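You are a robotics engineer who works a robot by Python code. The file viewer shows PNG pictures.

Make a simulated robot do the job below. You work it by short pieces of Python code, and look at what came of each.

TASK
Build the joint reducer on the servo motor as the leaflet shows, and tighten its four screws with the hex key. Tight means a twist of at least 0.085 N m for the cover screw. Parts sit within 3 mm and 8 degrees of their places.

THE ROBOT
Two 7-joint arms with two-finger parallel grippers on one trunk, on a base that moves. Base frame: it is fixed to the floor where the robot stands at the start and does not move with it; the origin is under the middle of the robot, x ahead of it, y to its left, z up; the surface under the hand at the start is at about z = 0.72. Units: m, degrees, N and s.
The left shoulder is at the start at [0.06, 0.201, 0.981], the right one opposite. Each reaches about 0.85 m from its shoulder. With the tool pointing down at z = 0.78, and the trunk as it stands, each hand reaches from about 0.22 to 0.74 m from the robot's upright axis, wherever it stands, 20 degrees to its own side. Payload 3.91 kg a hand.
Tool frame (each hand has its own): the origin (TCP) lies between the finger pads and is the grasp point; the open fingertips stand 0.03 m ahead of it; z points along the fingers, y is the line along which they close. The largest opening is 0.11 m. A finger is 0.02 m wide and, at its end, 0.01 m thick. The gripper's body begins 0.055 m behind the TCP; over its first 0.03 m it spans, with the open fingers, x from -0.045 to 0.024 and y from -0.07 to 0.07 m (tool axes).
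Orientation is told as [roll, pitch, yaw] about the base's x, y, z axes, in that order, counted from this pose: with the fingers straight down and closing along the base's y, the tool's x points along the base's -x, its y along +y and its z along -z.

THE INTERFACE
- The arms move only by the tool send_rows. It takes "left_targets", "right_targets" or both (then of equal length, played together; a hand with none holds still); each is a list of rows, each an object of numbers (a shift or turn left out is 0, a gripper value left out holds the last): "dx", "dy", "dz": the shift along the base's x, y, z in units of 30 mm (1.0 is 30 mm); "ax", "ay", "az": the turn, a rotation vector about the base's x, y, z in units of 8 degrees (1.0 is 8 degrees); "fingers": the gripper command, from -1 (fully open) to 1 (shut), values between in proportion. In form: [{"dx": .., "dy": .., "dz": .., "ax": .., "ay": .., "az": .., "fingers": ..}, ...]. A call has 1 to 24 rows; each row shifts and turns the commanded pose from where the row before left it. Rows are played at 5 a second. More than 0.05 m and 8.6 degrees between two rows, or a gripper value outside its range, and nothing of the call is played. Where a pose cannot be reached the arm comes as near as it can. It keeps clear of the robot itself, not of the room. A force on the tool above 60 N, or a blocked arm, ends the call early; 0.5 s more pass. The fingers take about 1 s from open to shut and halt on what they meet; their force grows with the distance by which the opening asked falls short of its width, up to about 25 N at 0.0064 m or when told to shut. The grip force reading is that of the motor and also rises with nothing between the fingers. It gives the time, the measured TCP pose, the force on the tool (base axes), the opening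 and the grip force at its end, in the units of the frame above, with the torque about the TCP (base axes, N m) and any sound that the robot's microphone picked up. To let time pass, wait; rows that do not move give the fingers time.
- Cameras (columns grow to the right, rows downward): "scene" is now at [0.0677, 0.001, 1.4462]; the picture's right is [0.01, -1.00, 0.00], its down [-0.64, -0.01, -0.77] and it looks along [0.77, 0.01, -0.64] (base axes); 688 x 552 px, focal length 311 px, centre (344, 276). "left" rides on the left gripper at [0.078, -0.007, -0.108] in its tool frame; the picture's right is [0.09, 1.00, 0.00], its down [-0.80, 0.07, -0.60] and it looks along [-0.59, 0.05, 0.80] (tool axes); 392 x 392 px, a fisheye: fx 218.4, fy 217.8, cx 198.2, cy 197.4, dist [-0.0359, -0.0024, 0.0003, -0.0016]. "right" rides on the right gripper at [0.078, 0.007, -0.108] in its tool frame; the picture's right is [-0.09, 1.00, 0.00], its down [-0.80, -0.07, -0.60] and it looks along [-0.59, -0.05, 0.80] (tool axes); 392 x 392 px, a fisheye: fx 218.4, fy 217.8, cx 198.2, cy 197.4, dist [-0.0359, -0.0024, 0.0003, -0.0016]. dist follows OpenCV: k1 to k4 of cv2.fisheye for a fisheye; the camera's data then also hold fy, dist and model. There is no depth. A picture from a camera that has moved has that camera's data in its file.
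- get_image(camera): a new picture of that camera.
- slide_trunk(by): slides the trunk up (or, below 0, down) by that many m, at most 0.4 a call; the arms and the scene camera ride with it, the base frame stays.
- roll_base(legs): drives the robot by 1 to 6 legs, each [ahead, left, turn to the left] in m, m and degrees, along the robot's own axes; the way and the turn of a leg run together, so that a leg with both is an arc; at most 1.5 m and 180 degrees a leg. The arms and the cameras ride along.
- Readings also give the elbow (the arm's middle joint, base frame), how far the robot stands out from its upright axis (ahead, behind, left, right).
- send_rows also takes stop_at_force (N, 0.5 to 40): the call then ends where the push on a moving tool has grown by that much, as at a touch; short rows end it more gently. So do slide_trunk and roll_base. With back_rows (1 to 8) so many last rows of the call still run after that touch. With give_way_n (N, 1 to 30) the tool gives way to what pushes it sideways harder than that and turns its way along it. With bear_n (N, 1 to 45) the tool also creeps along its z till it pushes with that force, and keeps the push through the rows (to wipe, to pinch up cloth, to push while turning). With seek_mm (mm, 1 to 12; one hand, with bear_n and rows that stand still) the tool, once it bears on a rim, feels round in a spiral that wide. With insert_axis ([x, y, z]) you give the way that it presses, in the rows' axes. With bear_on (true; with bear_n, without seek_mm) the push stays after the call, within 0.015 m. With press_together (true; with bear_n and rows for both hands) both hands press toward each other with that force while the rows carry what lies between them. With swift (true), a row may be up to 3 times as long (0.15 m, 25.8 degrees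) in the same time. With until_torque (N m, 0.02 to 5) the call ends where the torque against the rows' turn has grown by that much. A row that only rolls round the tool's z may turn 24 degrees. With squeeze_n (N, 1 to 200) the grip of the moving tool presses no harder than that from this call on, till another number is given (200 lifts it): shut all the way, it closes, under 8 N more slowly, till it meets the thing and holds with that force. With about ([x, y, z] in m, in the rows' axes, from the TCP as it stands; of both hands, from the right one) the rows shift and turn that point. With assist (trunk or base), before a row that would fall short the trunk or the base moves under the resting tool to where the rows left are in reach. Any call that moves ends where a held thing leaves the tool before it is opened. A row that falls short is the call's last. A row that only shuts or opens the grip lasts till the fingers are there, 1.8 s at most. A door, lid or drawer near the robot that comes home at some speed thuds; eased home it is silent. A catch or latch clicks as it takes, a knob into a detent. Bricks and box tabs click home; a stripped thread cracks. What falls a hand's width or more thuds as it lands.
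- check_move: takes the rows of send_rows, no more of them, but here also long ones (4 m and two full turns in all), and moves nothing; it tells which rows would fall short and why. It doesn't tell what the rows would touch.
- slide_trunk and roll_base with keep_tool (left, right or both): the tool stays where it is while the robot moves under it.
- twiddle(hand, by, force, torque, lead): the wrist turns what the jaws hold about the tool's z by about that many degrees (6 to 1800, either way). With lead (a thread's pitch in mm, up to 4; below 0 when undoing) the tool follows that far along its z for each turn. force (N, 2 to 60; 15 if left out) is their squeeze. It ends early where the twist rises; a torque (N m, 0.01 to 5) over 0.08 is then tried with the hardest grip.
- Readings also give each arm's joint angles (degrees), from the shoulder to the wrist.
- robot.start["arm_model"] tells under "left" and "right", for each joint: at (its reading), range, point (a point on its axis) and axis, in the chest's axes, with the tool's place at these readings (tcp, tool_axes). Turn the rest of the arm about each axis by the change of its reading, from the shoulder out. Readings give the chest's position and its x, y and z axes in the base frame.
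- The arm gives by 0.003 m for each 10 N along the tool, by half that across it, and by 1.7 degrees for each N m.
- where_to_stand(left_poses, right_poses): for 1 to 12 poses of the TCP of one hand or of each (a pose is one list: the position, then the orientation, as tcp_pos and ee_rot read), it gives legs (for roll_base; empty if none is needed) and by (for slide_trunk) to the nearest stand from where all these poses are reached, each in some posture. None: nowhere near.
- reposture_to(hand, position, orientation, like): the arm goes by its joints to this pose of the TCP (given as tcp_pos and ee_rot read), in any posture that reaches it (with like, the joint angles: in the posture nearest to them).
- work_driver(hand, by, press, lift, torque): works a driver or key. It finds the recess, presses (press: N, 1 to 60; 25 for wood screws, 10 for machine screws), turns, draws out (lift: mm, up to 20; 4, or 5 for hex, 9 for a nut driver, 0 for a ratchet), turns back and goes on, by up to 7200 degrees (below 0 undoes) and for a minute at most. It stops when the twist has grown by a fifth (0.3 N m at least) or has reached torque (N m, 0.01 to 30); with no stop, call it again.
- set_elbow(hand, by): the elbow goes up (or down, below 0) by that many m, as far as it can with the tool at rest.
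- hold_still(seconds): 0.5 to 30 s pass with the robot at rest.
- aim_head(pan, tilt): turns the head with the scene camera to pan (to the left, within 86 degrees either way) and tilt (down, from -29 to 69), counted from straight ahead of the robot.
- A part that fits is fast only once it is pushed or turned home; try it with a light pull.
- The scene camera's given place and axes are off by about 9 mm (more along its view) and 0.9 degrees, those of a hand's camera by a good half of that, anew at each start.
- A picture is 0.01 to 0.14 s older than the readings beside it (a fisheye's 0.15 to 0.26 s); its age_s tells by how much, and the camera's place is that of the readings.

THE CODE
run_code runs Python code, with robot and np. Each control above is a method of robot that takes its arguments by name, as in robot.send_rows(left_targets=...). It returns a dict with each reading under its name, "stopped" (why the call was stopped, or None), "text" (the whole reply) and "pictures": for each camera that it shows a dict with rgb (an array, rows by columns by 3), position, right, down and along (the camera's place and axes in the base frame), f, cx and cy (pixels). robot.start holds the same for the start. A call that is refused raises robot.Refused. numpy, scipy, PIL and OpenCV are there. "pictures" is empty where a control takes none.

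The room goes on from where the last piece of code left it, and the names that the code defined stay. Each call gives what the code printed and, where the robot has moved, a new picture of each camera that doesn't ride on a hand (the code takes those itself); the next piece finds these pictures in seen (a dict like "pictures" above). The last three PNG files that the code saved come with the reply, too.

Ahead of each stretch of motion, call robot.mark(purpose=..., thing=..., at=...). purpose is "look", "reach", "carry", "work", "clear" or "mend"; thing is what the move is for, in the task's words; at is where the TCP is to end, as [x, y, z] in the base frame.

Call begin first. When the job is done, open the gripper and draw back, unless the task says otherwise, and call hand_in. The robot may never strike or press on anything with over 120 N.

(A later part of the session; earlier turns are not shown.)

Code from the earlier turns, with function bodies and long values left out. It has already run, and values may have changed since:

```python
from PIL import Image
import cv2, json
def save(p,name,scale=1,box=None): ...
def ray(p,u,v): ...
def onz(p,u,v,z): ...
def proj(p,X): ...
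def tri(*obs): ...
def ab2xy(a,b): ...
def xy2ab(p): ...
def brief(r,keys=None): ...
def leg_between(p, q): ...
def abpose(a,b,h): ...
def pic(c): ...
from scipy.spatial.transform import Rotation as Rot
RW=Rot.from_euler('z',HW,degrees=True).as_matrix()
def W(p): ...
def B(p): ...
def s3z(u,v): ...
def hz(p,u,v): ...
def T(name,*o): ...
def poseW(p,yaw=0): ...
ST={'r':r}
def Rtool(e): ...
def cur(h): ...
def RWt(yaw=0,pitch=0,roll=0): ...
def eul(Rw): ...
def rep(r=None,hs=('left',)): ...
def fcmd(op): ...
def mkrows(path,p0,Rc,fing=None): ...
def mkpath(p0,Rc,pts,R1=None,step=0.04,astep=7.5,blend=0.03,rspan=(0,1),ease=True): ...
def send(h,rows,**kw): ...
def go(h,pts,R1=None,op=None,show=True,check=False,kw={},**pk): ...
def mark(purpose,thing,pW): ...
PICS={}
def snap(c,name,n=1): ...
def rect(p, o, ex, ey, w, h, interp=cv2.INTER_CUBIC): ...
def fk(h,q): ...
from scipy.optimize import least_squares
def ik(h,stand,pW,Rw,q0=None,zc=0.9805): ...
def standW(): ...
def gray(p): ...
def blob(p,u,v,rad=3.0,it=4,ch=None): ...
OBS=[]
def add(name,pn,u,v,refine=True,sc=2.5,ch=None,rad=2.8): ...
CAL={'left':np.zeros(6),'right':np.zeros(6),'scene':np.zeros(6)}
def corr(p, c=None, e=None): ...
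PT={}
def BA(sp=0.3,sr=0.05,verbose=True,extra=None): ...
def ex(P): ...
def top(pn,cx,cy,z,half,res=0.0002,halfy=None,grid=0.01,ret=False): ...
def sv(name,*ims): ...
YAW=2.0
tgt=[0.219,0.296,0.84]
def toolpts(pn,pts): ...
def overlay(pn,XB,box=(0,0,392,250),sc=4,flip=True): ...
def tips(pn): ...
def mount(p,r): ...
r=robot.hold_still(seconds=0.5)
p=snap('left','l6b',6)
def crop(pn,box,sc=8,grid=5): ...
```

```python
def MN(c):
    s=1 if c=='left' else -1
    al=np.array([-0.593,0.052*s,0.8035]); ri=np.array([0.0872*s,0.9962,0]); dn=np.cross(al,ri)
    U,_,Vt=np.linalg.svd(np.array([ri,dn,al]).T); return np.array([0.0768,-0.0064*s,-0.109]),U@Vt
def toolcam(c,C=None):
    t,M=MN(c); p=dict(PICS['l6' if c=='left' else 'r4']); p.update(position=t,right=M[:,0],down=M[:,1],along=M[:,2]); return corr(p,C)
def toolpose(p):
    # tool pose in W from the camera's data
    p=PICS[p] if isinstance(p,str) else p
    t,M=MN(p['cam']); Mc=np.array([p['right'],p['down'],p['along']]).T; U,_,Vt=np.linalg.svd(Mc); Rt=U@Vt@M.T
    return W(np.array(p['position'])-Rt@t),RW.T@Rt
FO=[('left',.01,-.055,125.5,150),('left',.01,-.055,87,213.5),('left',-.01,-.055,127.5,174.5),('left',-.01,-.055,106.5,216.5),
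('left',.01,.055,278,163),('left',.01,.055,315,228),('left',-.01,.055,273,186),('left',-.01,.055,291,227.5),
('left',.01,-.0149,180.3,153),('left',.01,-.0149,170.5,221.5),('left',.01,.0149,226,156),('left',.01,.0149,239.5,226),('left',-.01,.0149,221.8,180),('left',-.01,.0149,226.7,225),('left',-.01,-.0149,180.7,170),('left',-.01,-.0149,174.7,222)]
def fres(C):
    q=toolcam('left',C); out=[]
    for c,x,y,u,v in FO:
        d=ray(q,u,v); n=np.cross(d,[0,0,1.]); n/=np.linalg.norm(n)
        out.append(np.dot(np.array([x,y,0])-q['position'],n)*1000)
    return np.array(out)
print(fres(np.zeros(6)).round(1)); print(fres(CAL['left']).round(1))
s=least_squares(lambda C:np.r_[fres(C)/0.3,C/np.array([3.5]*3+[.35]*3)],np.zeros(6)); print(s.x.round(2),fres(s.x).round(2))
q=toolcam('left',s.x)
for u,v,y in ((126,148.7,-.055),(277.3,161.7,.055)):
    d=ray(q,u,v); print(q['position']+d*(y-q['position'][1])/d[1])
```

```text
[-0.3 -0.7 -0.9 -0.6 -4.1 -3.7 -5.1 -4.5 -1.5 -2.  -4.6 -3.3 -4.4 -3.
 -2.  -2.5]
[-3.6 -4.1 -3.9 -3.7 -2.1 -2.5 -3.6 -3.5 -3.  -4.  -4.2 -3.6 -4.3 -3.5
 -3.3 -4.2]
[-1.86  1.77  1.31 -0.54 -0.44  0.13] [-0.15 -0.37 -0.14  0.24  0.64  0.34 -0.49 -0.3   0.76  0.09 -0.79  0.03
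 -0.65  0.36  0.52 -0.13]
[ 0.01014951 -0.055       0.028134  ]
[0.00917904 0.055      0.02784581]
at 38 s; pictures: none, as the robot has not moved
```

```python
def addf(name,pn,x,y,refine=True,ch=None,rad=2.8,box=(0,0,392,250),sc=4):
    u=box[2]-(x+.5)/sc-.5; v=box[3]-(y+.5)/sc-.5
    add(name,pn,u,v,refine,1,ch,rad)
addf('cFR','l6',180,190,ch=0); addf('cFL','l6',14,173,ch=0); addf('sBL','l6',1548,337); addf('tFR','l6',913,848,False)
addf('rackFR','l6',826,533,False); add('rackFR','l5',572,162,False); add('rackFR','l3',348,403,False)
add('pin1','l6',197.4,139.3,False,1); add('pin2','l6',237,143.6,False,1); add('pin3','l6',273.6,149.3,False,1)
add('pin1','l5',604,173,False); add('pin2','l5',651,153,False); add('pin3','l5',694,135,False)
def fres(C,dl=0.0,dx=0.0):
    q=toolcam('left',C); out=[]
    for c,x,y,u,v in FO:
        d=ray(q,u,v); n=np.cross(d,[0,0,1.]); n/=np.linalg.norm(n)
        out.append(np.dot(np.array([x+np.sign(x)*dx/1000,y+np.sign(y)*dl/1000,0])-q['position'],n)*1000)
    return np.array(out)
s=least_squares(lambda C:np.r_[fres(C[:6],C[6],C[7])/0.3,C[:6]/np.array([3.5]*3+[.35]*3)],np.zeros(8)); print(s.x.round(2),fres(s.x[:6],*s.x[6:]).round(2), np.sqrt(np.diag(np.linalg.inv(s.jac.T@s.jac))).round(2))
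NOISE={}
def BA(verbose=True,extra=None,vp=True):
    names=sorted({o[0] for o in OBS}); pns=sorted({o[1] for o in OBS}); cams=['left','right','scene']
    X0=[PT[n] if n in PT else W(tri(*[(corr(PICS[o[1]]),o[2],o[3]) for o in OBS if o[0]==n])[0]) for n in names]
    x0=np.r_[np.concatenate([CAL[c] for c in cams]),np.zeros(6*len(pns)),np.ravel(X0)*1000,1.0,0.0]
    grp={pn:[o for o in OBS if o[1]==pn] for pn in pns}
    idx={pn:[names.index(o[0]) for o in grp[pn]] for pn in pns}
    uv={pn:np.array([o[2:4] for o in grp[pn]]) for pn in pns}; sg={pn:np.array([o[4] for o in grp[pn]])[:,None] for pn in pns}
    SE=np.array([[NOISE.get(pn,(0.4,0.07))[0]]*3+[NOISE.get(pn,(0.4,0.07))[1]]*3 for pn in pns])
    def f(x,raw=False):
        C=x[:18].reshape(3,6);E=x[18:18+6*len(pns)].reshape(-1,6);X=x[18+6*len(pns):-2].reshape(-1,3)/1000
        res=[];out={}
        for k,pn in enumerate(pns):
            p=PICS[pn]; q=corr(p,C[cams.index(p['cam'])],E[k]); d=proj(q,B(X[idx[pn]]))-uv[pn]; out[pn]=d
            res.append((d/sg[pn]).ravel())
        if raw: return out,C,E,X
        res.append((C/np.array([[3.5]*3+[.35]*3]*2+[[6]*3+[.6]*3])).ravel()); res.append((E/SE).ravel())
        res.append(fres(C[0],x[-2],x[-1])/0.35)
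        if extra: res.append(extra(dict(zip(names,X))))
        return np.concatenate(res)
    s=least_squares(f,x0,loss='soft_l1',f_scale=2.0)
    out,C,E,X=f(s.x,True)
    cov=np.linalg.pinv(s.jac.T@s.jac); sd=np.sqrt(np.diag(cov))
    for i,c in enumerate(cams): CAL[c]=C[i].copy()
    PT.update(dict(zip(names,X)))
    if verbose:
        for i,c in enumerate(cams[:2]): print(c,C[i].round(2),'sd',sd[6*i:6*i+6].round(2))
        print('fingers',s.x[-2:].round(2),fres(C[0],*s.x[-2:]).round(1))
        for k,pn in enumerate(pns): print(pn,len(out[pn]),'rms %.2f'%np.sqrt((out[pn]**2).mean()),E[k].round(2))
        if vp:
          for i,n in enumerate(names): print(n,(X[i]*1000).round(1),sd[18+6*len(pns)+3*i:][:3].round(1))
    return out
o=BA(extra=ex)
```

```text
[-1.96  1.34  0.99 -0.46 -0.41  0.08  0.44 -0.33] [ 0.16 -0.12 -0.28  0.06  0.29  0.03 -0.33 -0.11  0.55 -0.15 -0.64  0.22
 -0.25  0.78  0.21 -0.46] [0.42 2.13 2.83 0.23 0.16 0.18 0.16 0.17]
left [-2.71  2.15 -0.27 -0.63 -0.13 -0.14] sd [0.27 1.22 1.55 0.13 0.08 0.13]
right [ 6.09  4.18  1.87 -1.03 -0.12 -0.15] sd [1.65 2.57 1.4  0.3  0.18 0.16]
fingers [ 0.38 -0.41] [-0.  -0.1 -0.6 -0.1  0.2 -0.1 -0.4 -0.2  0.7  0.1 -0.6  0.3 -0.3  0.8
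  0.2 -0.4]
l0 6 rms 0.42 [-0.03  0.17  0.04 -0.03  0.01 -0.04]
l3 8 rms 0.41 [ 0.86 -0.43 -0.88  0.26  0.24 -0.1 ]
l5 12 rms 0.20 [ 0.07  0.14  0.65 -0.1  -0.04  0.04]
l6 8 rms 0.15 [-0.34  0.24  0.14 -0.04 -0.05  0.07]
r0 5 rms 0.16 [ 0.15  0.1   0.06 -0.02  0.04  0.01]
r3 3 rms 0.30 [ 0.48 -0.06 -0.03  0.01  0.13 -0.  ]
r4 6 rms 0.47 [-0.38  0.08  0.03 -0.03 -0.21 -0.  ]
r5 4 rms 0.24 [-0.16 -0.08 -0.04  0.02 -0.02 -0.01]
cBL [370.7 607.2 765.5] [1.2 1.  2.2]
cBR [374.5 499.1 765.5] [1.  0.8 2.2]
cFL [264.  602.5 765.6] [1.1 1.1 2.2]
cFR [266.6 495.  765.6] [0.9 0.8 2.2]
pin1 [219.1 292.6 762.5] [2.2 0.9 6.2]
pin2 [219.  330.2 760.9] [2.3 1.7 6.7]
pin3 [217.2 366.1 764.6] [2.2 2.6 6.4]
rackFR [204.5 278.3 738.9] [1.5 0.8 5. ]
sBL [240.4  77.2 797.5] [0.7 0.7 1.9]
sBR [245.1 -29.2 797.4] [1.2 1.  1.9]
sFL [132.9  73.6 797.4] [0.6 0.7 1.9]
sFR [136.5 -33.9 797.5] [0.8 0.8 1.9]
tBL [493.8 641.  725.7] [1.9 2.  2.4]
tBR [500.9 256.3 725.6] [1.5 1.5 2.4]
tFL [119.9 637.1 725.7] [2.  2.5 2.4]
tFR [124.8 247.8 725.7] [0.8 0.8 2.4]
at 38 s; pictures: none, as the robot has not moved
```

```python
from scipy.ndimage import map_coordinates
from scipy.optimize import minimize
def samp(p,XW,img):
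    uv=proj(p,B(XW.reshape(-1,3)))
    if img.ndim==2: return map_coordinates(img,[uv[:,1],uv[:,0]],order=3,mode='nearest',prefilter=False).reshape(XW.shape[:-1])
    return np.stack([map_coordinates(img[...,k],[uv[:,1],uv[:,0]],order=3,mode='nearest',prefilter=False) for k in range(img.shape[2])],-1).reshape(*XW.shape[:-1],-1)
def circ(c,r,n=48,a0=0,a1=360):
    a=np.radians(np.linspace(a0,a1,n,endpoint=False)); return np.array(c)[None]+r*np.stack([np.cos(a),np.sin(a),0*a],-1)
def ov(pn,XWs,cen,half=40,sc=10,halfv=None):
    p=corr(PICS[pn]) if isinstance(pn,str) else pn
    u,v=proj(p,B(np.array(cen)))[0]; halfv=halfv or half
    box=(int(u-half),int(v-halfv),int(u+half),int(v+halfv))
    im=Image.fromarray(p['rgb']).crop(box); im=np.array(im.resize((im.width*sc,im.height*sc),Image.BICUBIC))
    cols=[(255,0,0),(0,255,0),(255,0,255),(0,255,255),(255,255,0)]
    for k,XW in enumerate(XWs):
        for u,v in proj(p,B(np.array(XW))): cv2.circle(im,(int(round((u-box[0]+.5)*sc-.5)),int(round((v-box[1]+.5)*sc-.5))),1,cols[k%5],-1)
    return np.ascontiguousarray(im[::-1,::-1]) if p['cam']!='scene' else im
def rel(h,d,R1=None,**k):
    return go(h,cur(h)[0]+np.array(d),R1,**k)
def to(h,pn,pts,R1=None,**k):
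    # move to places measured in picture pn (taken at the present pose)
    off=cur(h)[0]-toolpose(pn)[0]
    return go(h,np.atleast_2d(np.array(pts,float))+off,R1,**k)
print(toolpose('l6b')[0],eul(toolpose('l6b')[1]))
to('left','l6b',[[0.2191,0.2926,0.81],[0.2191,0.2926,0.780]],step=0.02)
snap('left','l7',4); print(toolpose('l7')[0],eul(toolpose('l7')[1]))
c=PT['pin1']
sv('a.png',ov('l7',[circ([c[0],c[1],0.763],0.006),circ([c[0],c[1],0.738],0.006)],c,60,8),ov('l6b',[circ([c[0],c[1],0.763],0.006),circ([c[0],c[1],0.738],0.006)],c,30,16))
```

```text
[0.21860935 0.29701418 0.83914209] [ 0.02309398 -0.10394128  1.97673869]
t=39.7 left [0.2199 0.2947 0.7809] [ 0.1 -0.1  2. ] F [-0.3 -0.3  0.2] T [-0.03 -0.02  0.  ] open 0.0298 g 0.0
  >> left joints allow a turn about the tool's z of: [240.0, -200.0]
[0.21934237 0.29273575 0.78047044] [0.13765953 0.03377648 2.05632435]
at 40 s; pictures: scene, a.png
```

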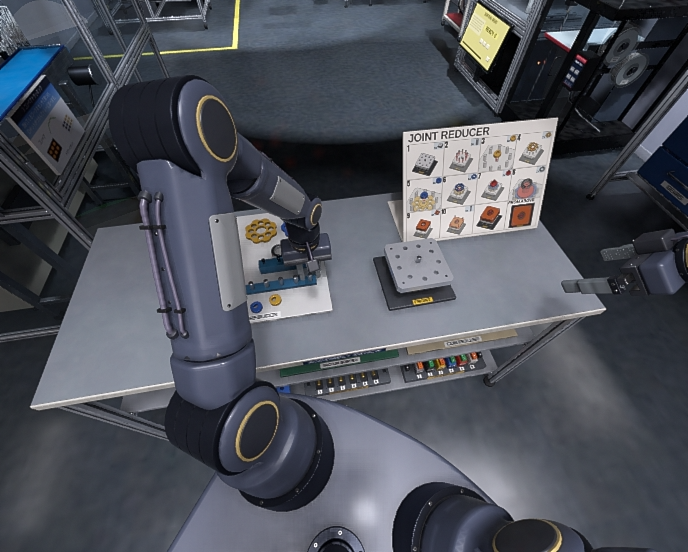

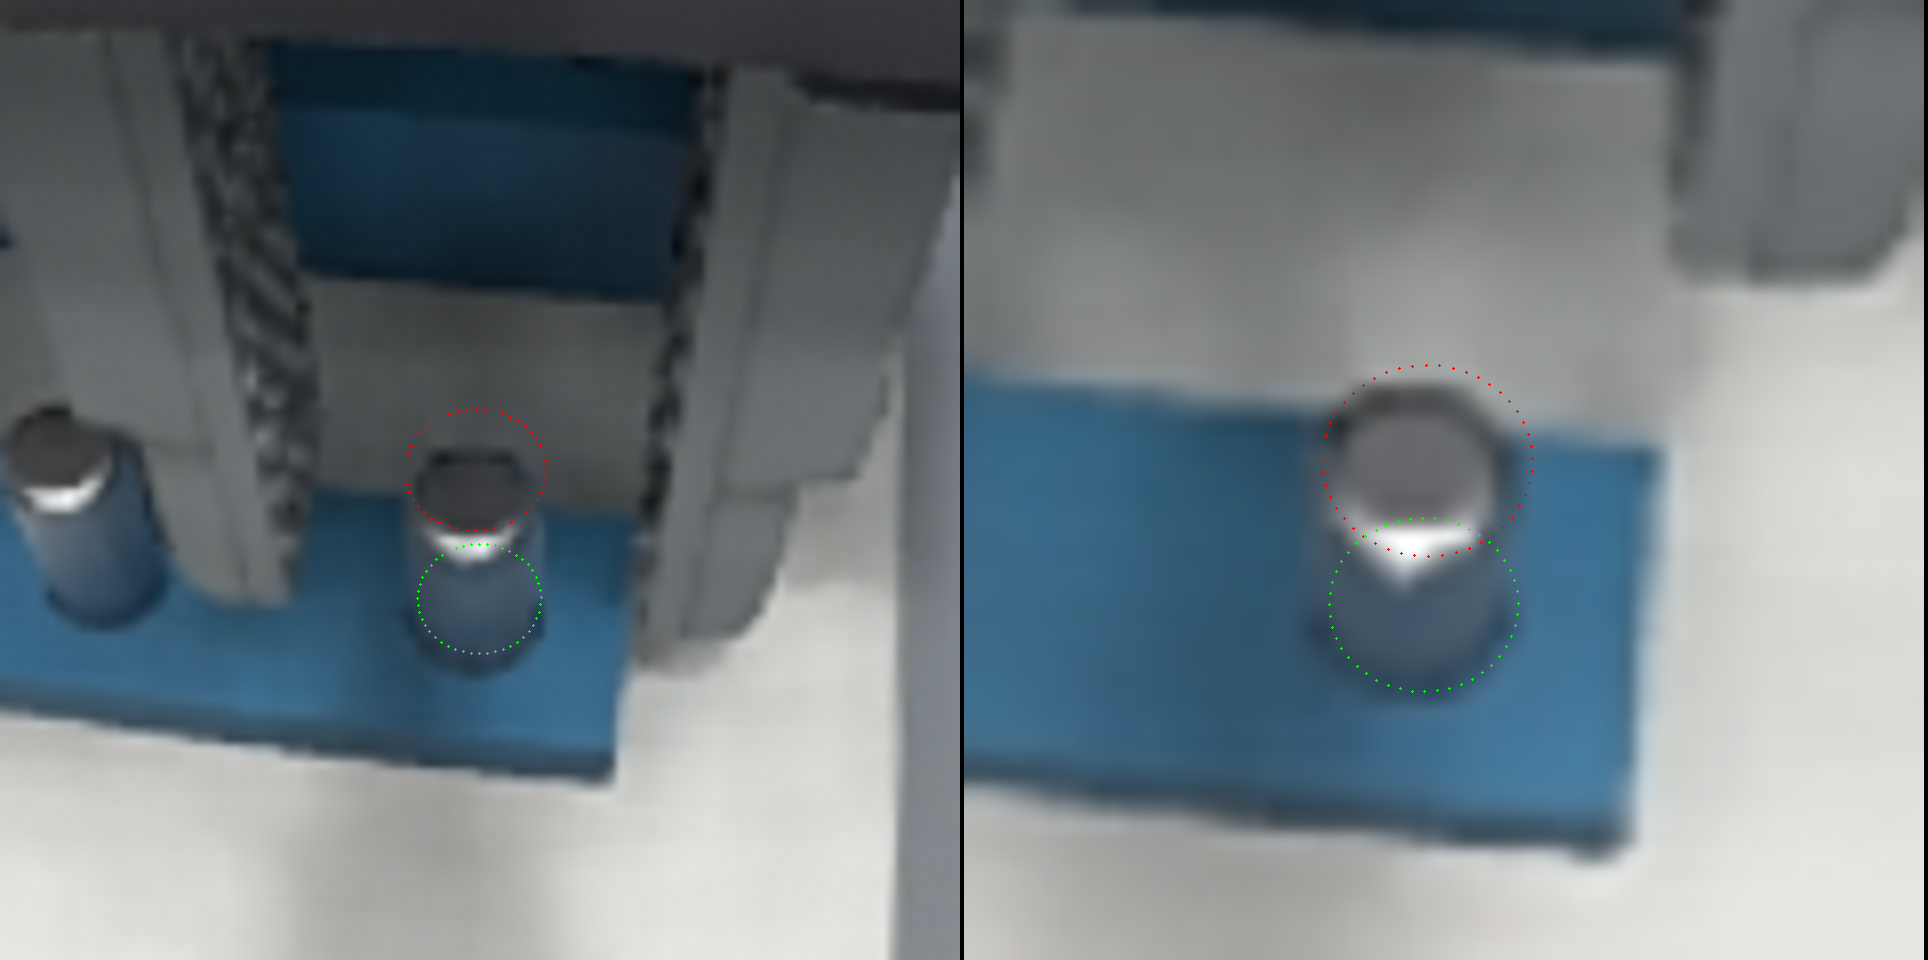

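```python
sv('a.png',overlay('l7',B(np.array(list(PT.values())))))
sv('b.png',crop('l7',(170,120,320,190),10))
sv('c.png',crop('l6b',(170,105,320,175),10))
```

```text
at 40 s; pictures: a.png, b.png, c.png
```

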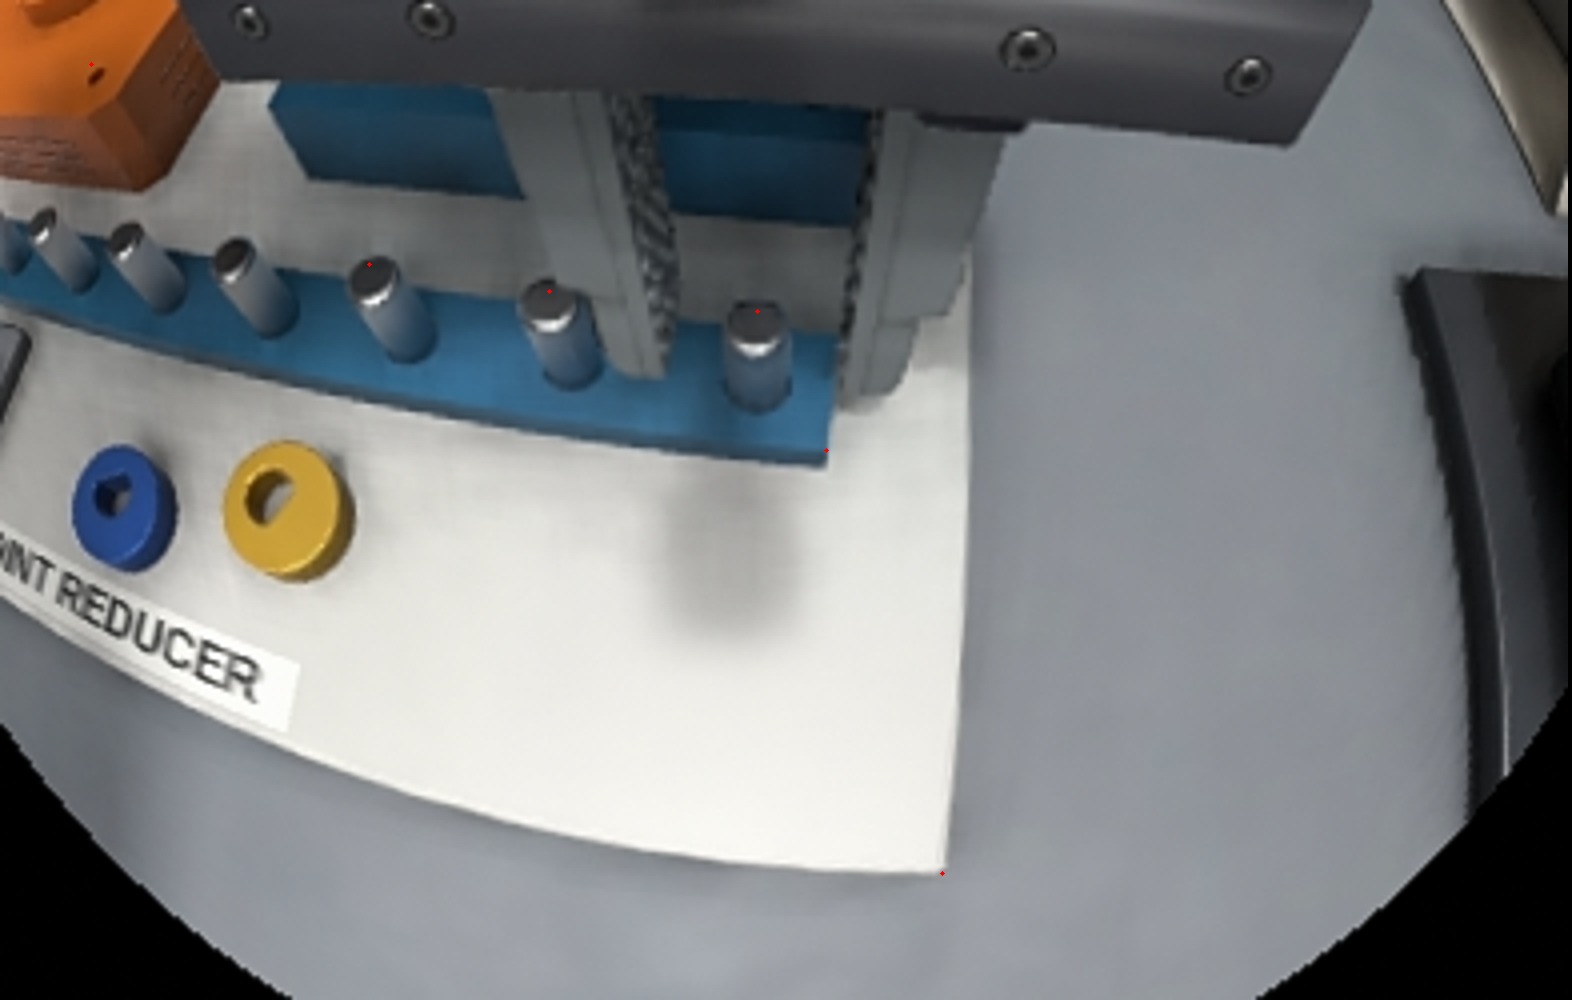

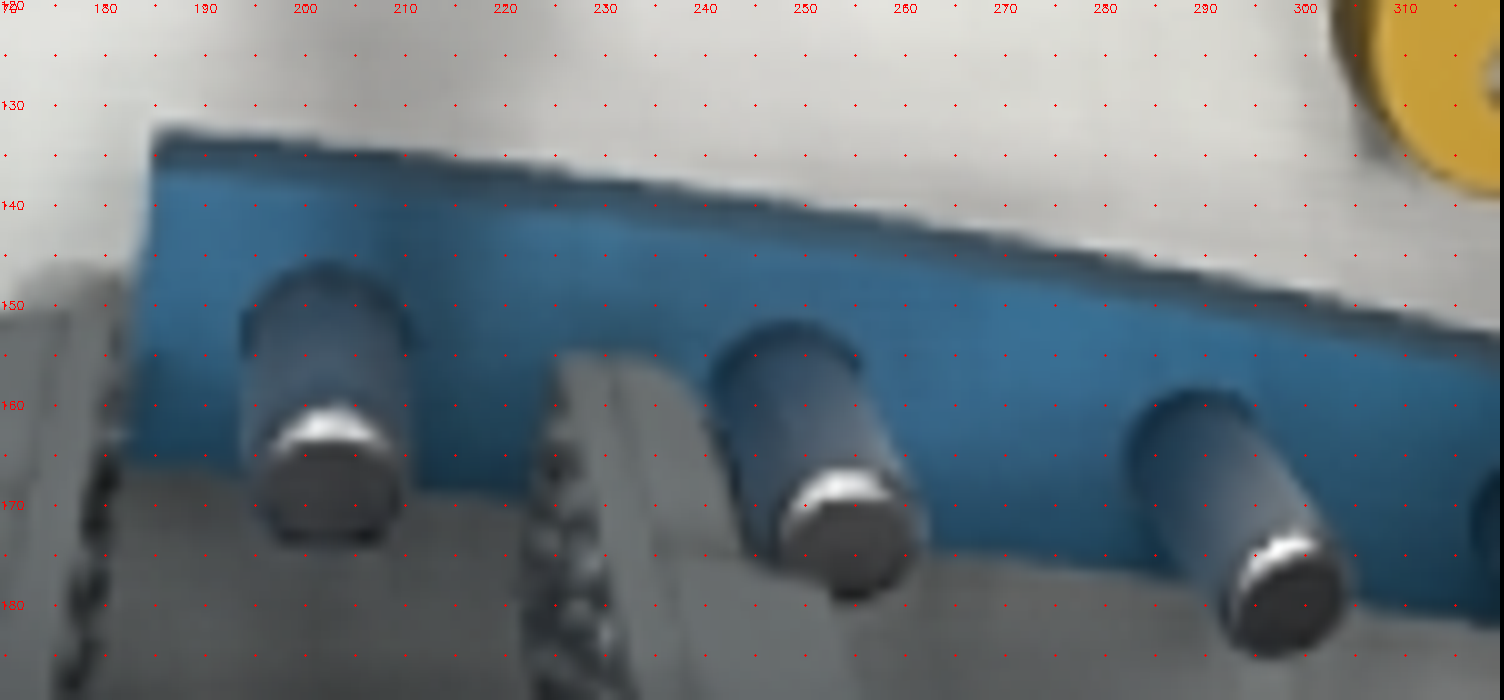

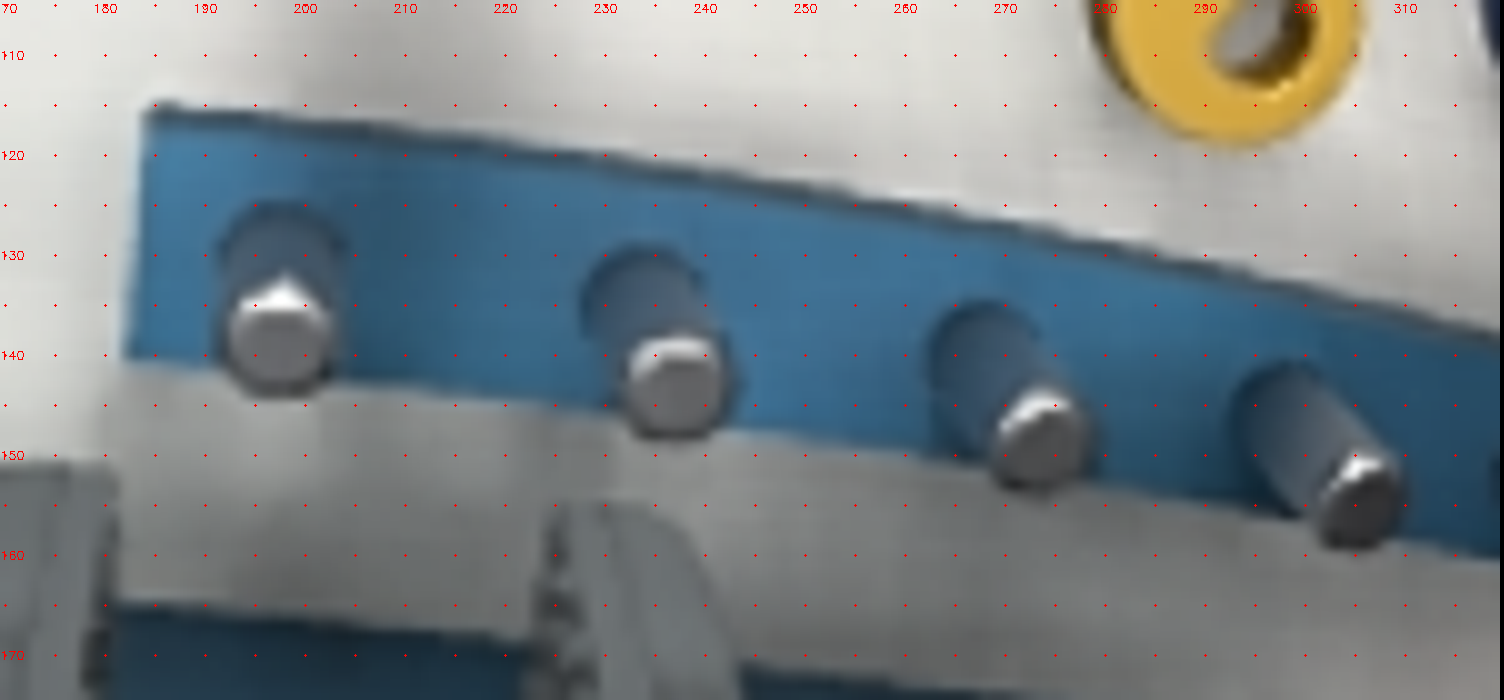

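```python
OBS[:]=[o for o in OBS if not(o[0].startswith('pin') and o[1]=='l6') and o[0]!='rackFR']
def addp(n,pn,u,v,s=0.35): OBS.append((n,pn,u,v,s))
addp('pin1','l7',202.5,168.6); addp('pin2','l7',254.6,174.2); addp('pin3','l7',297.7,180.3)
addp('pin1','l6',197.4,139.5); addp('pin2','l6',237.0,143.9); addp('pin3','l6',273.6,149.2); addp('pin4','l6',305.8,155.6)
addf('pin4','l7',232,258,False); add('pin4','l5',735,119,False)
addf('cFR','l7',95,76,ch=0); addf('tFR','l7',945,873,False)
addp('rackBR','l7',181.8,165.7,0.7); addp('rackBR','l6',181.8,140.2,0.5); add('rackBR','l5',590,193,False)
addp('rackFR','l7',184.6,136.3,0.5); addp('rackFR','l6',183.8,116.5,0.5)
for n in ('l5','l6','l7'): NOISE[n]=(0.15,0.03)
for n in ('l0','l3','r0','r3','r4'): NOISE[n]=(1.0,0.15)
o=BA(extra=ex)
```

```text
left [-2.32  1.19  0.56 -0.71 -0.27  0.02] sd [0.32 1.31 1.74 0.1  0.11 0.12]
right [ 6.88  3.21  0.5  -0.74 -0.4   0.12] sd [1.87 2.59 1.62 0.29 0.2  0.18]
fingers [ 0.42 -0.37] [ 0.  -0.  -0.5  0.   0.3 -0.1 -0.3 -0.1  0.6 -0.  -0.6  0.3 -0.2  0.8
  0.1 -0.4]
l0 6 rms 0.27 [ 0.12 -0.35  0.07  0.09  0.08  0.05]
l3 7 rms 0.24 [ 2.78 -0.93 -3.83  0.37  0.4  -0.27]
l5 13 rms 0.46 [-0.02  0.04  0.07 -0.02 -0.01 -0.  ]
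l6 10 rms 0.26 [-0.04 -0.28  0.1   0.04 -0.02 -0.01]
l7 8 rms 0.48 [ 0.06  0.27 -0.13 -0.03  0.02  0.02]
r0 5 rms 0.11 [-0.02 -0.06  0.14  0.03 -0.01  0.05]
r3 3 rms 0.42 [ 1.02  0.18  0.19 -0.03  0.14 -0.05]
r4 6 rms 0.41 [ 0.12  0.34  0.06 -0.16 -0.23  0.06]
r5 4 rms 0.33 [-0.1  -0.03 -0.06  0.01 -0.   -0.01]
cBL [372.7 610.1 761.1] [1.2 1.1 2.5]
cBR [376.1 501.2 761.1] [1.  0.9 2.5]
cFL [265.4 606.7 761.1] [1.1 1.2 2.4]
cFR [267.7 497.5 761.1] [0.9 0.9 2.4]
pin1 [220.9 293.4 754.6] [1.5 0.4 3.6]
pin2 [219.6 331.6 756.3] [1.3 0.8 3.2]
pin3 [219.4 369.4 756. ] [1.1 1.3 3.1]
pin4 [219.2 408.8 755.5] [1.5 2.3 3.9]
rackBR [232.  278.1 733.8] [1.9 0.4 4.5]
rackFR [205.1 278.  735.3] [2.6 0.4 7.6]
sBL [239.8  76.5 795.2] [0.7 0.7 2.1]
sBR [243.8 -30.8 795.2] [1.2 1.  2.1]
sFL [131.7  73.5 795.2] [0.7 0.7 2.1]
sFR [135.  -34.5 795.2] [0.9 0.8 2.1]
tBL [497.3 643.  722.5] [2.  2.  2.6]
tBR [502.2 256.2 722.5] [1.6 1.6 2.6]
tFL [119.5 641.5 722.5] [2.  2.5 2.6]
tFR [124.2 247.8 722.5] [0.7 0.6 2.6]
at 40 s; pictures: none, as the robot has not moved
```

```python
def grip(h,op=None,n=1,**kw):
    f=1.0 if op is None else fcmd(op)
    r=robot.send_rows(**{h+'_targets':[dict(fingers=f)]*n},**kw); ST['r']=r; rep(r,(h,)); return r
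to('left','l7',[0.2205,0.2933,0.7715],step=0.01)
snap('left','l8',3)
grip('left')
snap('left','l8g',3); print(toolpose('l8')[0],toolpose('l8g')[0])
c=PT['pin1']
cs=[circ([c[0],c[1],0.7555],0.005),circ([c[0],c[1],0.734],0.0063)]
sv('a.png',ov('l8',cs,c,40,10),ov('l8g',cs,c,40,10))
```

```text
t=40.3 left [0.2227 0.2937 0.7719] [ 0.  -0.1  2. ] F [-0.  -0.6  0.7] T [0.03 0.02 0.02] open 0.0298 g 0.0
  >> left joints allow a turn about the tool's z of: [240.0, -200.0]
t=41.0 left [0.221  0.2955 0.7731] [ 0.1 -0.1  2. ] F [ 0.2 -0.6 -0.3] T [0.   0.   0.02] open 0.0109 g 24.9
  >> left joints allow a turn about the tool's z of: [240.0, -200.0]
[0.22119962 0.29446121 0.77145829] [0.22109258 0.29505208 0.77181239]
at 41 s; pictures: scene, a.png
```

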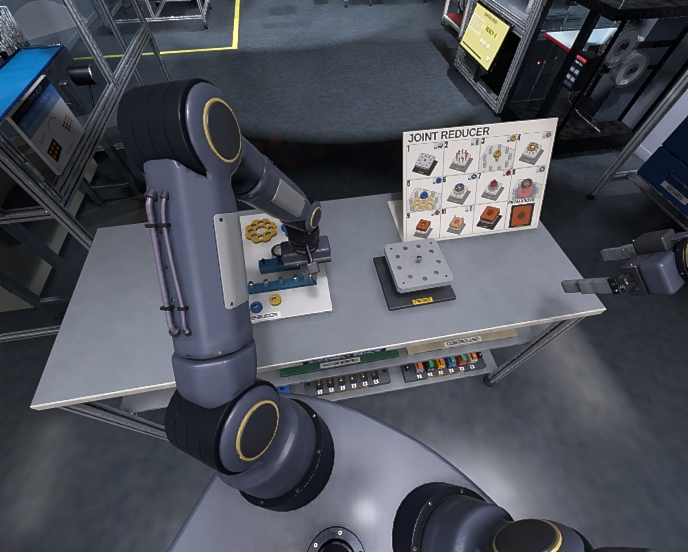

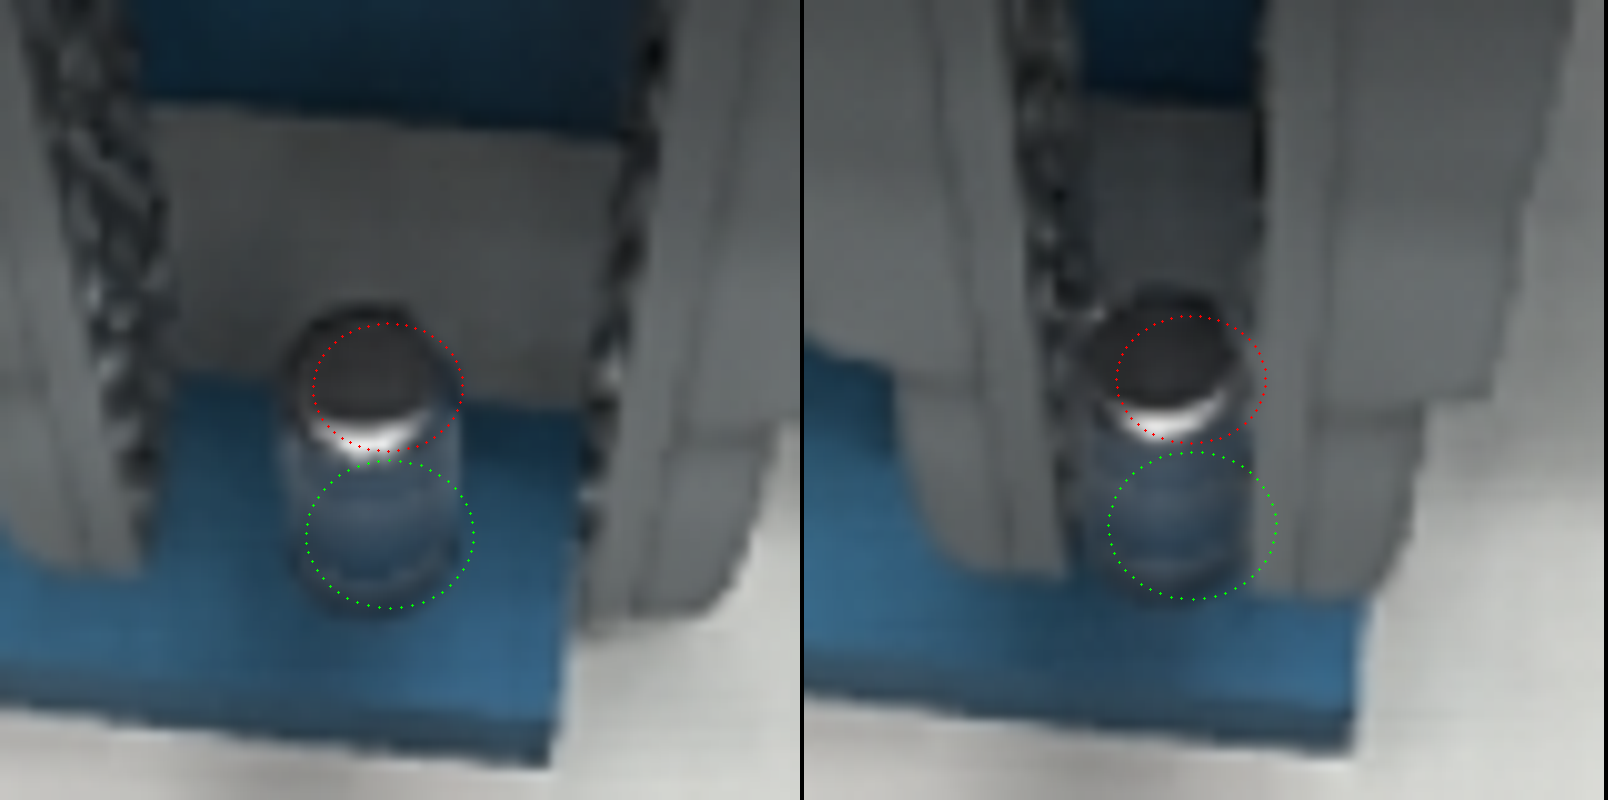

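```python
EST={'left':[np.array([0.2210,0.2942,0.7718]),RWt(2.0)],'right':list(cur('right'))}
def meas(h):
    r=ST['r']; return W(r[h+'_tcp_pos']), RW.T@Rtool(r[h+'_ee_rot'])
def cur(h): return EST[h][0].copy(),EST[h][1].copy()
def sync(h,g=1.0,pn=None):
    p,Rm=meas(h) if pn is None else toolpose(pn)
    EST[h][0]=EST[h][0]+g*(p-EST[h][0])
    EST[h][1]=Rot.from_rotvec(g*Rot.from_matrix(Rm@EST[h][1].T).as_rotvec()).as_matrix()@EST[h][1]
def go(h,pts,R1=None,op=None,show=True,check=False,kw={},fing=None,**pk):
    p0,Rc=cur(h)
    if np.ndim(pts[0])==0: pts=[pts]
    path=mkpath(p0,Rc,pts,R1,**pk)
    f=None if op is None else fcmd(op)
    if fing is not None: f=[fing(q) for q,_ in path]
    rows=mkrows(path,p0,Rc,f)
    if check:
        c=robot.check_move(**{h+'_targets':rows[:24]}); print(len(rows),c['text']); return c
    r=send(h,rows,**kw)
    EST[h]=[path[-1][0].copy(),path[-1][1].copy()]
    e=meas(h)[0]-EST[h][0]; ea=np.degrees(np.linalg.norm(Rot.from_matrix(meas(h)[1]@EST[h][1].T).as_rotvec()))
    if r['stopped'] or np.linalg.norm(e)>0.0035 or ea>1 or 'bear_n' in kw: sync(h)
    if show: rep(r,(h,)); print('   meas-cmd',(e*1000).round(1))
    return r
def rep(r=None,hs=('left',)):
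    r=r or ST['r']
    if r.get('stopped'): print('STOPPED:',r['stopped'])
    for h in hs:
        print('t=%.1f'%r['clock'],h,(W(r[h+'_tcp_pos'])*1000).round(1),eul(RW.T@Rtool(r[h+'_ee_rot'])).round(1),'F',(np.array(r[h+'_wrist_force'])@RW).round(1),'T',(np.array(r[h+'_wrist_torque'])@RW).round(2),'open',r[h+'_opening'],'g',r[h+'_grasp_force'])
    known=('clock','left_','right_','trunk travel','robot x','stands out','chest ','head pan','left joints allow','right joints allow')
    ex=[l for l in r['text'].split('\n') if not l.startswith(known)]
    if ex: print('  >>',' | '.join(ex))
def estcam(pn,pose=None):
    # picture with the camera placed by the dead-reckoned pose (or a given one)
    p=dict(PICS[pn]); pos,Rt=pose or p['est']; q=toolcam(p['cam'])
    p['position']=B(pos+Rt@q['position'])
    for k in ('right','down','along'): p[k]=RW@Rt@q[k]
    return p
_snap=snap
def snap(c,name,n=3):
    p=_snap(c,name,n)
    if c!='scene': p['est']=cur(c)
    return p
PICS['l8g']['est']=cur('left'); PICS['l8']['est']=cur('left')
SC=np.mean([PT[k] for k in ('sFL','sFR','sBL','sBR')],0); SY=2.0
def hole(k,c=None,R_=0.052): 
    c=SC if c is None else c; a=np.radians(SY+180+40*k); return c+R_*np.array([np.cos(a),np.sin(a),0])
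print(SC,hole(4))
H=hole(4); p0=cur('left')[0]
mark('carry','the first pin',[H[0],H[1],0.83])
go('left',[[p0[0],p0[1],0.83],[H[0],H[1]+0.12,0.885],[H[0],H[1],0.885],[H[0],H[1],0.854]])
snap('left','l9',4)
sv('a.png',ov(estcam('l9'),[circ(hole(k),0.006) for k in range(9)],SC,110,6,75))
```

```text
[0.1875531  0.02115065 0.79520434] [0.23700804 0.00508177 0.79520434]
t=44.2 left [236.1   3.  854.2] [ 0.1 -0.1  2. ] F [ 0.2 -0.4  0.3] T [ 0.    0.   -0.02] open 0.0109 g 25.4
   meas-cmd [-0.9 -2.1  0.2]
at 44 s; pictures: scene, a.png
```

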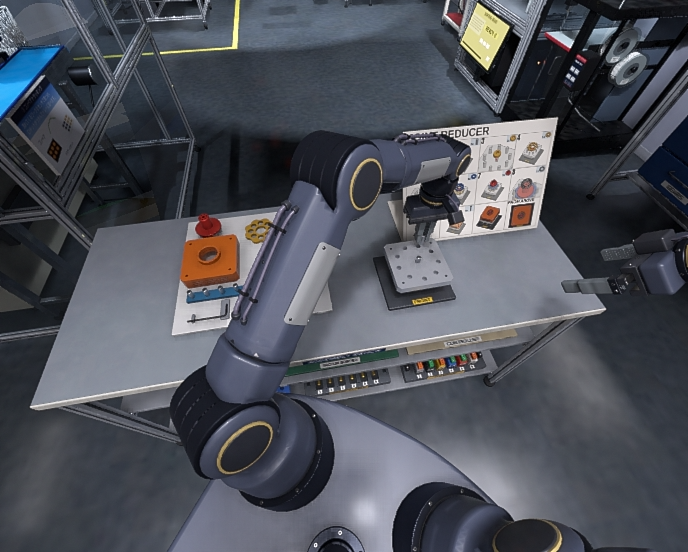

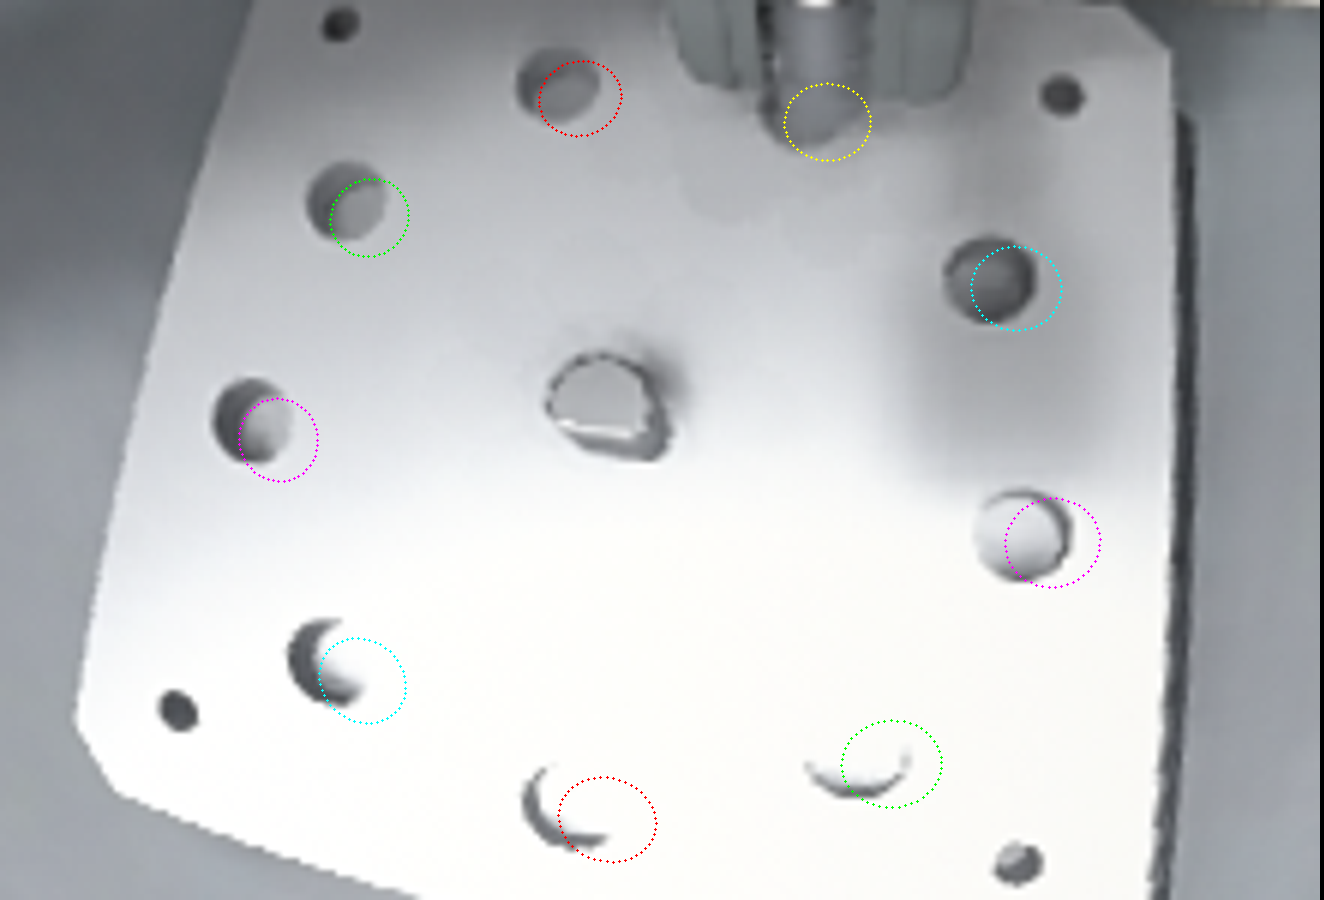

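```python
def edges(p,c,r,img=None,sign=1,n=36,win=None,a0=0,a1=360,ming=3):
    img=gray(p) if img is None else img
    win=win or max(0.0015,0.0)
    a=np.radians(np.linspace(a0,a1,n,endpoint=False)); rs=np.linspace(max(r-win,0.0002),r+win,41)
    D=np.stack([np.cos(a),np.sin(a),0*a],-1)
    X=np.array(c)[None,None]+D[:,None]*rs[None,:,None]
    I=samp(p,X,img); G=np.gradient(I,axis=1)/(rs[1]-rs[0])*0.001
    G=np.abs(G) if sign==0 else G*sign
    if G.ndim==3: G=np.linalg.norm(G,axis=2)
    k=G.argmax(1); ok=(k>0)&(k<40)&(G.max(1)>ming)
    pts=[];w=[]
    for i in np.where(ok)[0]:
        y0,y1,y2=G[i,k[i]-1:k[i]+2]; dk=0.5*(y0-y2)/(y0-2*y1+y2-1e-9)
        pts.append(np.array(c)+D[i]*(rs[k[i]]+dk*(rs[1]-rs[0]))); w.append(y1)
    return np.array(pts),np.array(w)
def fitcirc(p,c,r,fixr=False,it=3,**k):
    c=np.array(c,float)
    for _ in range(it):
        P,w=edges(p,c,r,**k)
        if len(P)<6: return None
        w=np.sqrt(np.minimum(w/np.median(w),1.0))
        f=lambda x:np.r_[w*(np.linalg.norm(P[:,:2]*1000-x[:2],axis=1)-x[2]),(x[2]-r*1000)*(10 if fixr else 0.3)]
        s=least_squares(f,[c[0]*1000,c[1]*1000,r*1000],loss='cauchy',f_scale=0.2)
        c[:2]=s.x[:2]/1000
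    return c,s.x[2]/1000,float(np.median(np.abs(s.fun[:-1]))),len(P)
SQ=0.054
def screwpos(c=None,yaw=None):
    c=SC if c is None else c; yaw=SY if yaw is None else yaw
    Rz=Rot.from_euler('z',yaw,degrees=True).as_matrix()
    return {n:c+Rz@np.array([x*SQ,y*SQ,0]) for n,x,y in (('sFL',-1,1),('sFR',-1,-1),('sBL',1,1),('sBR',1,-1))}
p=estcam('l9'); uvs={}
for n,X in screwpos(SC+[0.002,0.0035,0]).items():
    o=fitcirc(p,X,0.003,win=0.002); print(n,(o[0]*1000).round(2),np.round(o[1]*1000,2),o[2:]); uvs[n]=proj(p,B(o[0]))[0]
for k in range(9):
    o=fitcirc(p,hole(k)+[0.002,0.0035,0],0.0062,win=0.002)
    if o: print(k,(o[0]*1000).round(2),np.round(o[1]*1000,2),o[2:])
def pnp(p,uvs,model,c0,yaw0,tilt_sd=0.12,verbose=True):
    names=list(uvs); uv=np.array([uvs[n] for n in names]); M=np.array([model[n] for n in names])
    def f(x):
        Rm=Rot.from_euler('xyz',x[3:],degrees=True).as_matrix()
        return np.r_[((proj(p,B(x[:3]/1000+M@Rm.T))-uv)/0.15).ravel(),x[3:5]/tilt_sd]
    s=least_squares(f,[*np.array(c0)*1000,0,0,yaw0])
    if verbose: print('pnp',s.x.round(2),'res px',(s.fun[:-2]*0.15).round(2))
    return s.x
MS={n:np.array([x*SQ,y*SQ,0]) for n,x,y in (('sFL',-1,1),('sFR',-1,-1),('sBL',1,1),('sBR',1,-1))}
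pnp(p,uvs,MS,SC,2); pnp(p,uvs,MS,SC,2,5)
print(toolpose('l9')[0],eul(toolpose('l9')[1]),cur('left')[0])
```

```text
sFL [133.02  78.27 795.2 ] 2.99 (0.05433025417647073, 36)
sFR [135.98 -30.45 795.2 ] 2.95 (0.04771512746517302, 36)
sBL [241.56  80.92 795.2 ] 2.99 (0.0665289939429948, 36)
sBR [244.62 -27.68 795.2 ] 3.07 (0.04807977221031835, 36)
0 [136.56  23.86 795.2 ] 6.23 (0.06212322825910997, 22)
1 [150.4   -9.25 795.2 ] 6.78 (0.04793563930337601, 18)
2 [181.12 -26.44 795.2 ] 6.3 (0.07212910938967082, 36)
3 [216.05 -19.28 795.2 ] 6.22 (0.07281166192781718, 36)
4 [238.66   8.6  795.2 ] 6.35 (0.10893683050648661, 26)
5 [237.41  44.38 795.2 ] 6.17 (0.0989327589060146, 36)
6 [213.67  71.26 795.2 ] 6.21 (0.07114911539610308, 36)
7 [178.32  76.55 795.2 ] 6.2 (0.06641127734944538, 36)
8 [147.83  57.98 795.2 ] 6.07 (0.07568138635409566, 28)
pnp [ 1.8865e+02  2.5090e+01  7.9625e+02 -3.0000e-02  4.0000e-02  1.5100e+00] res px [-0.1   0.02 -0.03 -0.07  0.04  0.12  0.08 -0.06]
pnp [ 1.8868e+02  2.5100e+01  7.9629e+02 -1.3000e-01  1.7000e-01  1.5100e+00] res px [-0.05  0.05 -0.06 -0.09 -0.01  0.06  0.1  -0.02]
[0.23570572 0.00294373 0.85294443] [ 0.04356717 -0.10396233  1.96427661] [0.23700804 0.00508177 0.854     ]
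at 44 s; pictures: none, as the robot has not moved
```

```python
def handcam(pn):
    # camera in a frame fixed to the hand: origin TCP, X forward (-x tool), Y left, Z up
    return estcam(pn,(np.zeros(3),RWt(0)))
hp=handcam('l9'); hg=handcam('l8g')
cs=[circ([0,0,-0.016],0.005),circ([0,0,-0.048],0.005),circ([0,0,-0.047],0.006)]
def stretch(im,lo,hi): return np.clip((im.astype(float)-lo)*255/(hi-lo),0,255).astype(np.uint8)
sv('a.png',stretch(ov(hp,cs,[0,0,-0.03],25,16),30,190),stretch(ov(hg,[cs[0],circ([0,0,-0.038],0.0063)],[0,0,-0.03],25,16),10,130))
# heights of the pins from the row of pins in three pictures
PICS['l6b']['est']=(np.array([0.2210,0.2942,0.7718])-[0.00166,-0.00385,-0.0681],RWt(2)); PICS['l7']['est']=(np.array([0.2210,0.2942,0.7718])-[0.00116,0.00056,-0.00897],RWt(2))
for z in (0.753,0.758):
  for pn in ('l6b','l7','l8'):
    p=estcam(pn); out=[]
    for k in range(4):
        best=None
        for dx in (-.001,0.001):
            o=fitcirc(p,[0.2205+dx-0.001*k+(0.7555-z)*0.55*(0.13/(p['position'][2]-z)),0.2945+0.038*k*(p['position'][2]-z)/(p['position'][2]-0.7555),z],0.005,fixr=True,win=0.0015)
            if o and (best is None or o[2]<best[2]): best=o
        out.append((best[0][:2]*1000).round(1).tolist()+[round(best[2],2)])
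    print(z,pn,out)
```

```text
Traceback (most recent call last):
  File "code30", line 19, in <module>
    out.append((best[0][:2]*1000).round(1).tolist()+[round(best[2],2)])
                ~~~~^^^
TypeError: 'NoneType' object is not subscriptable
at 44 s; pictures: a.png
```

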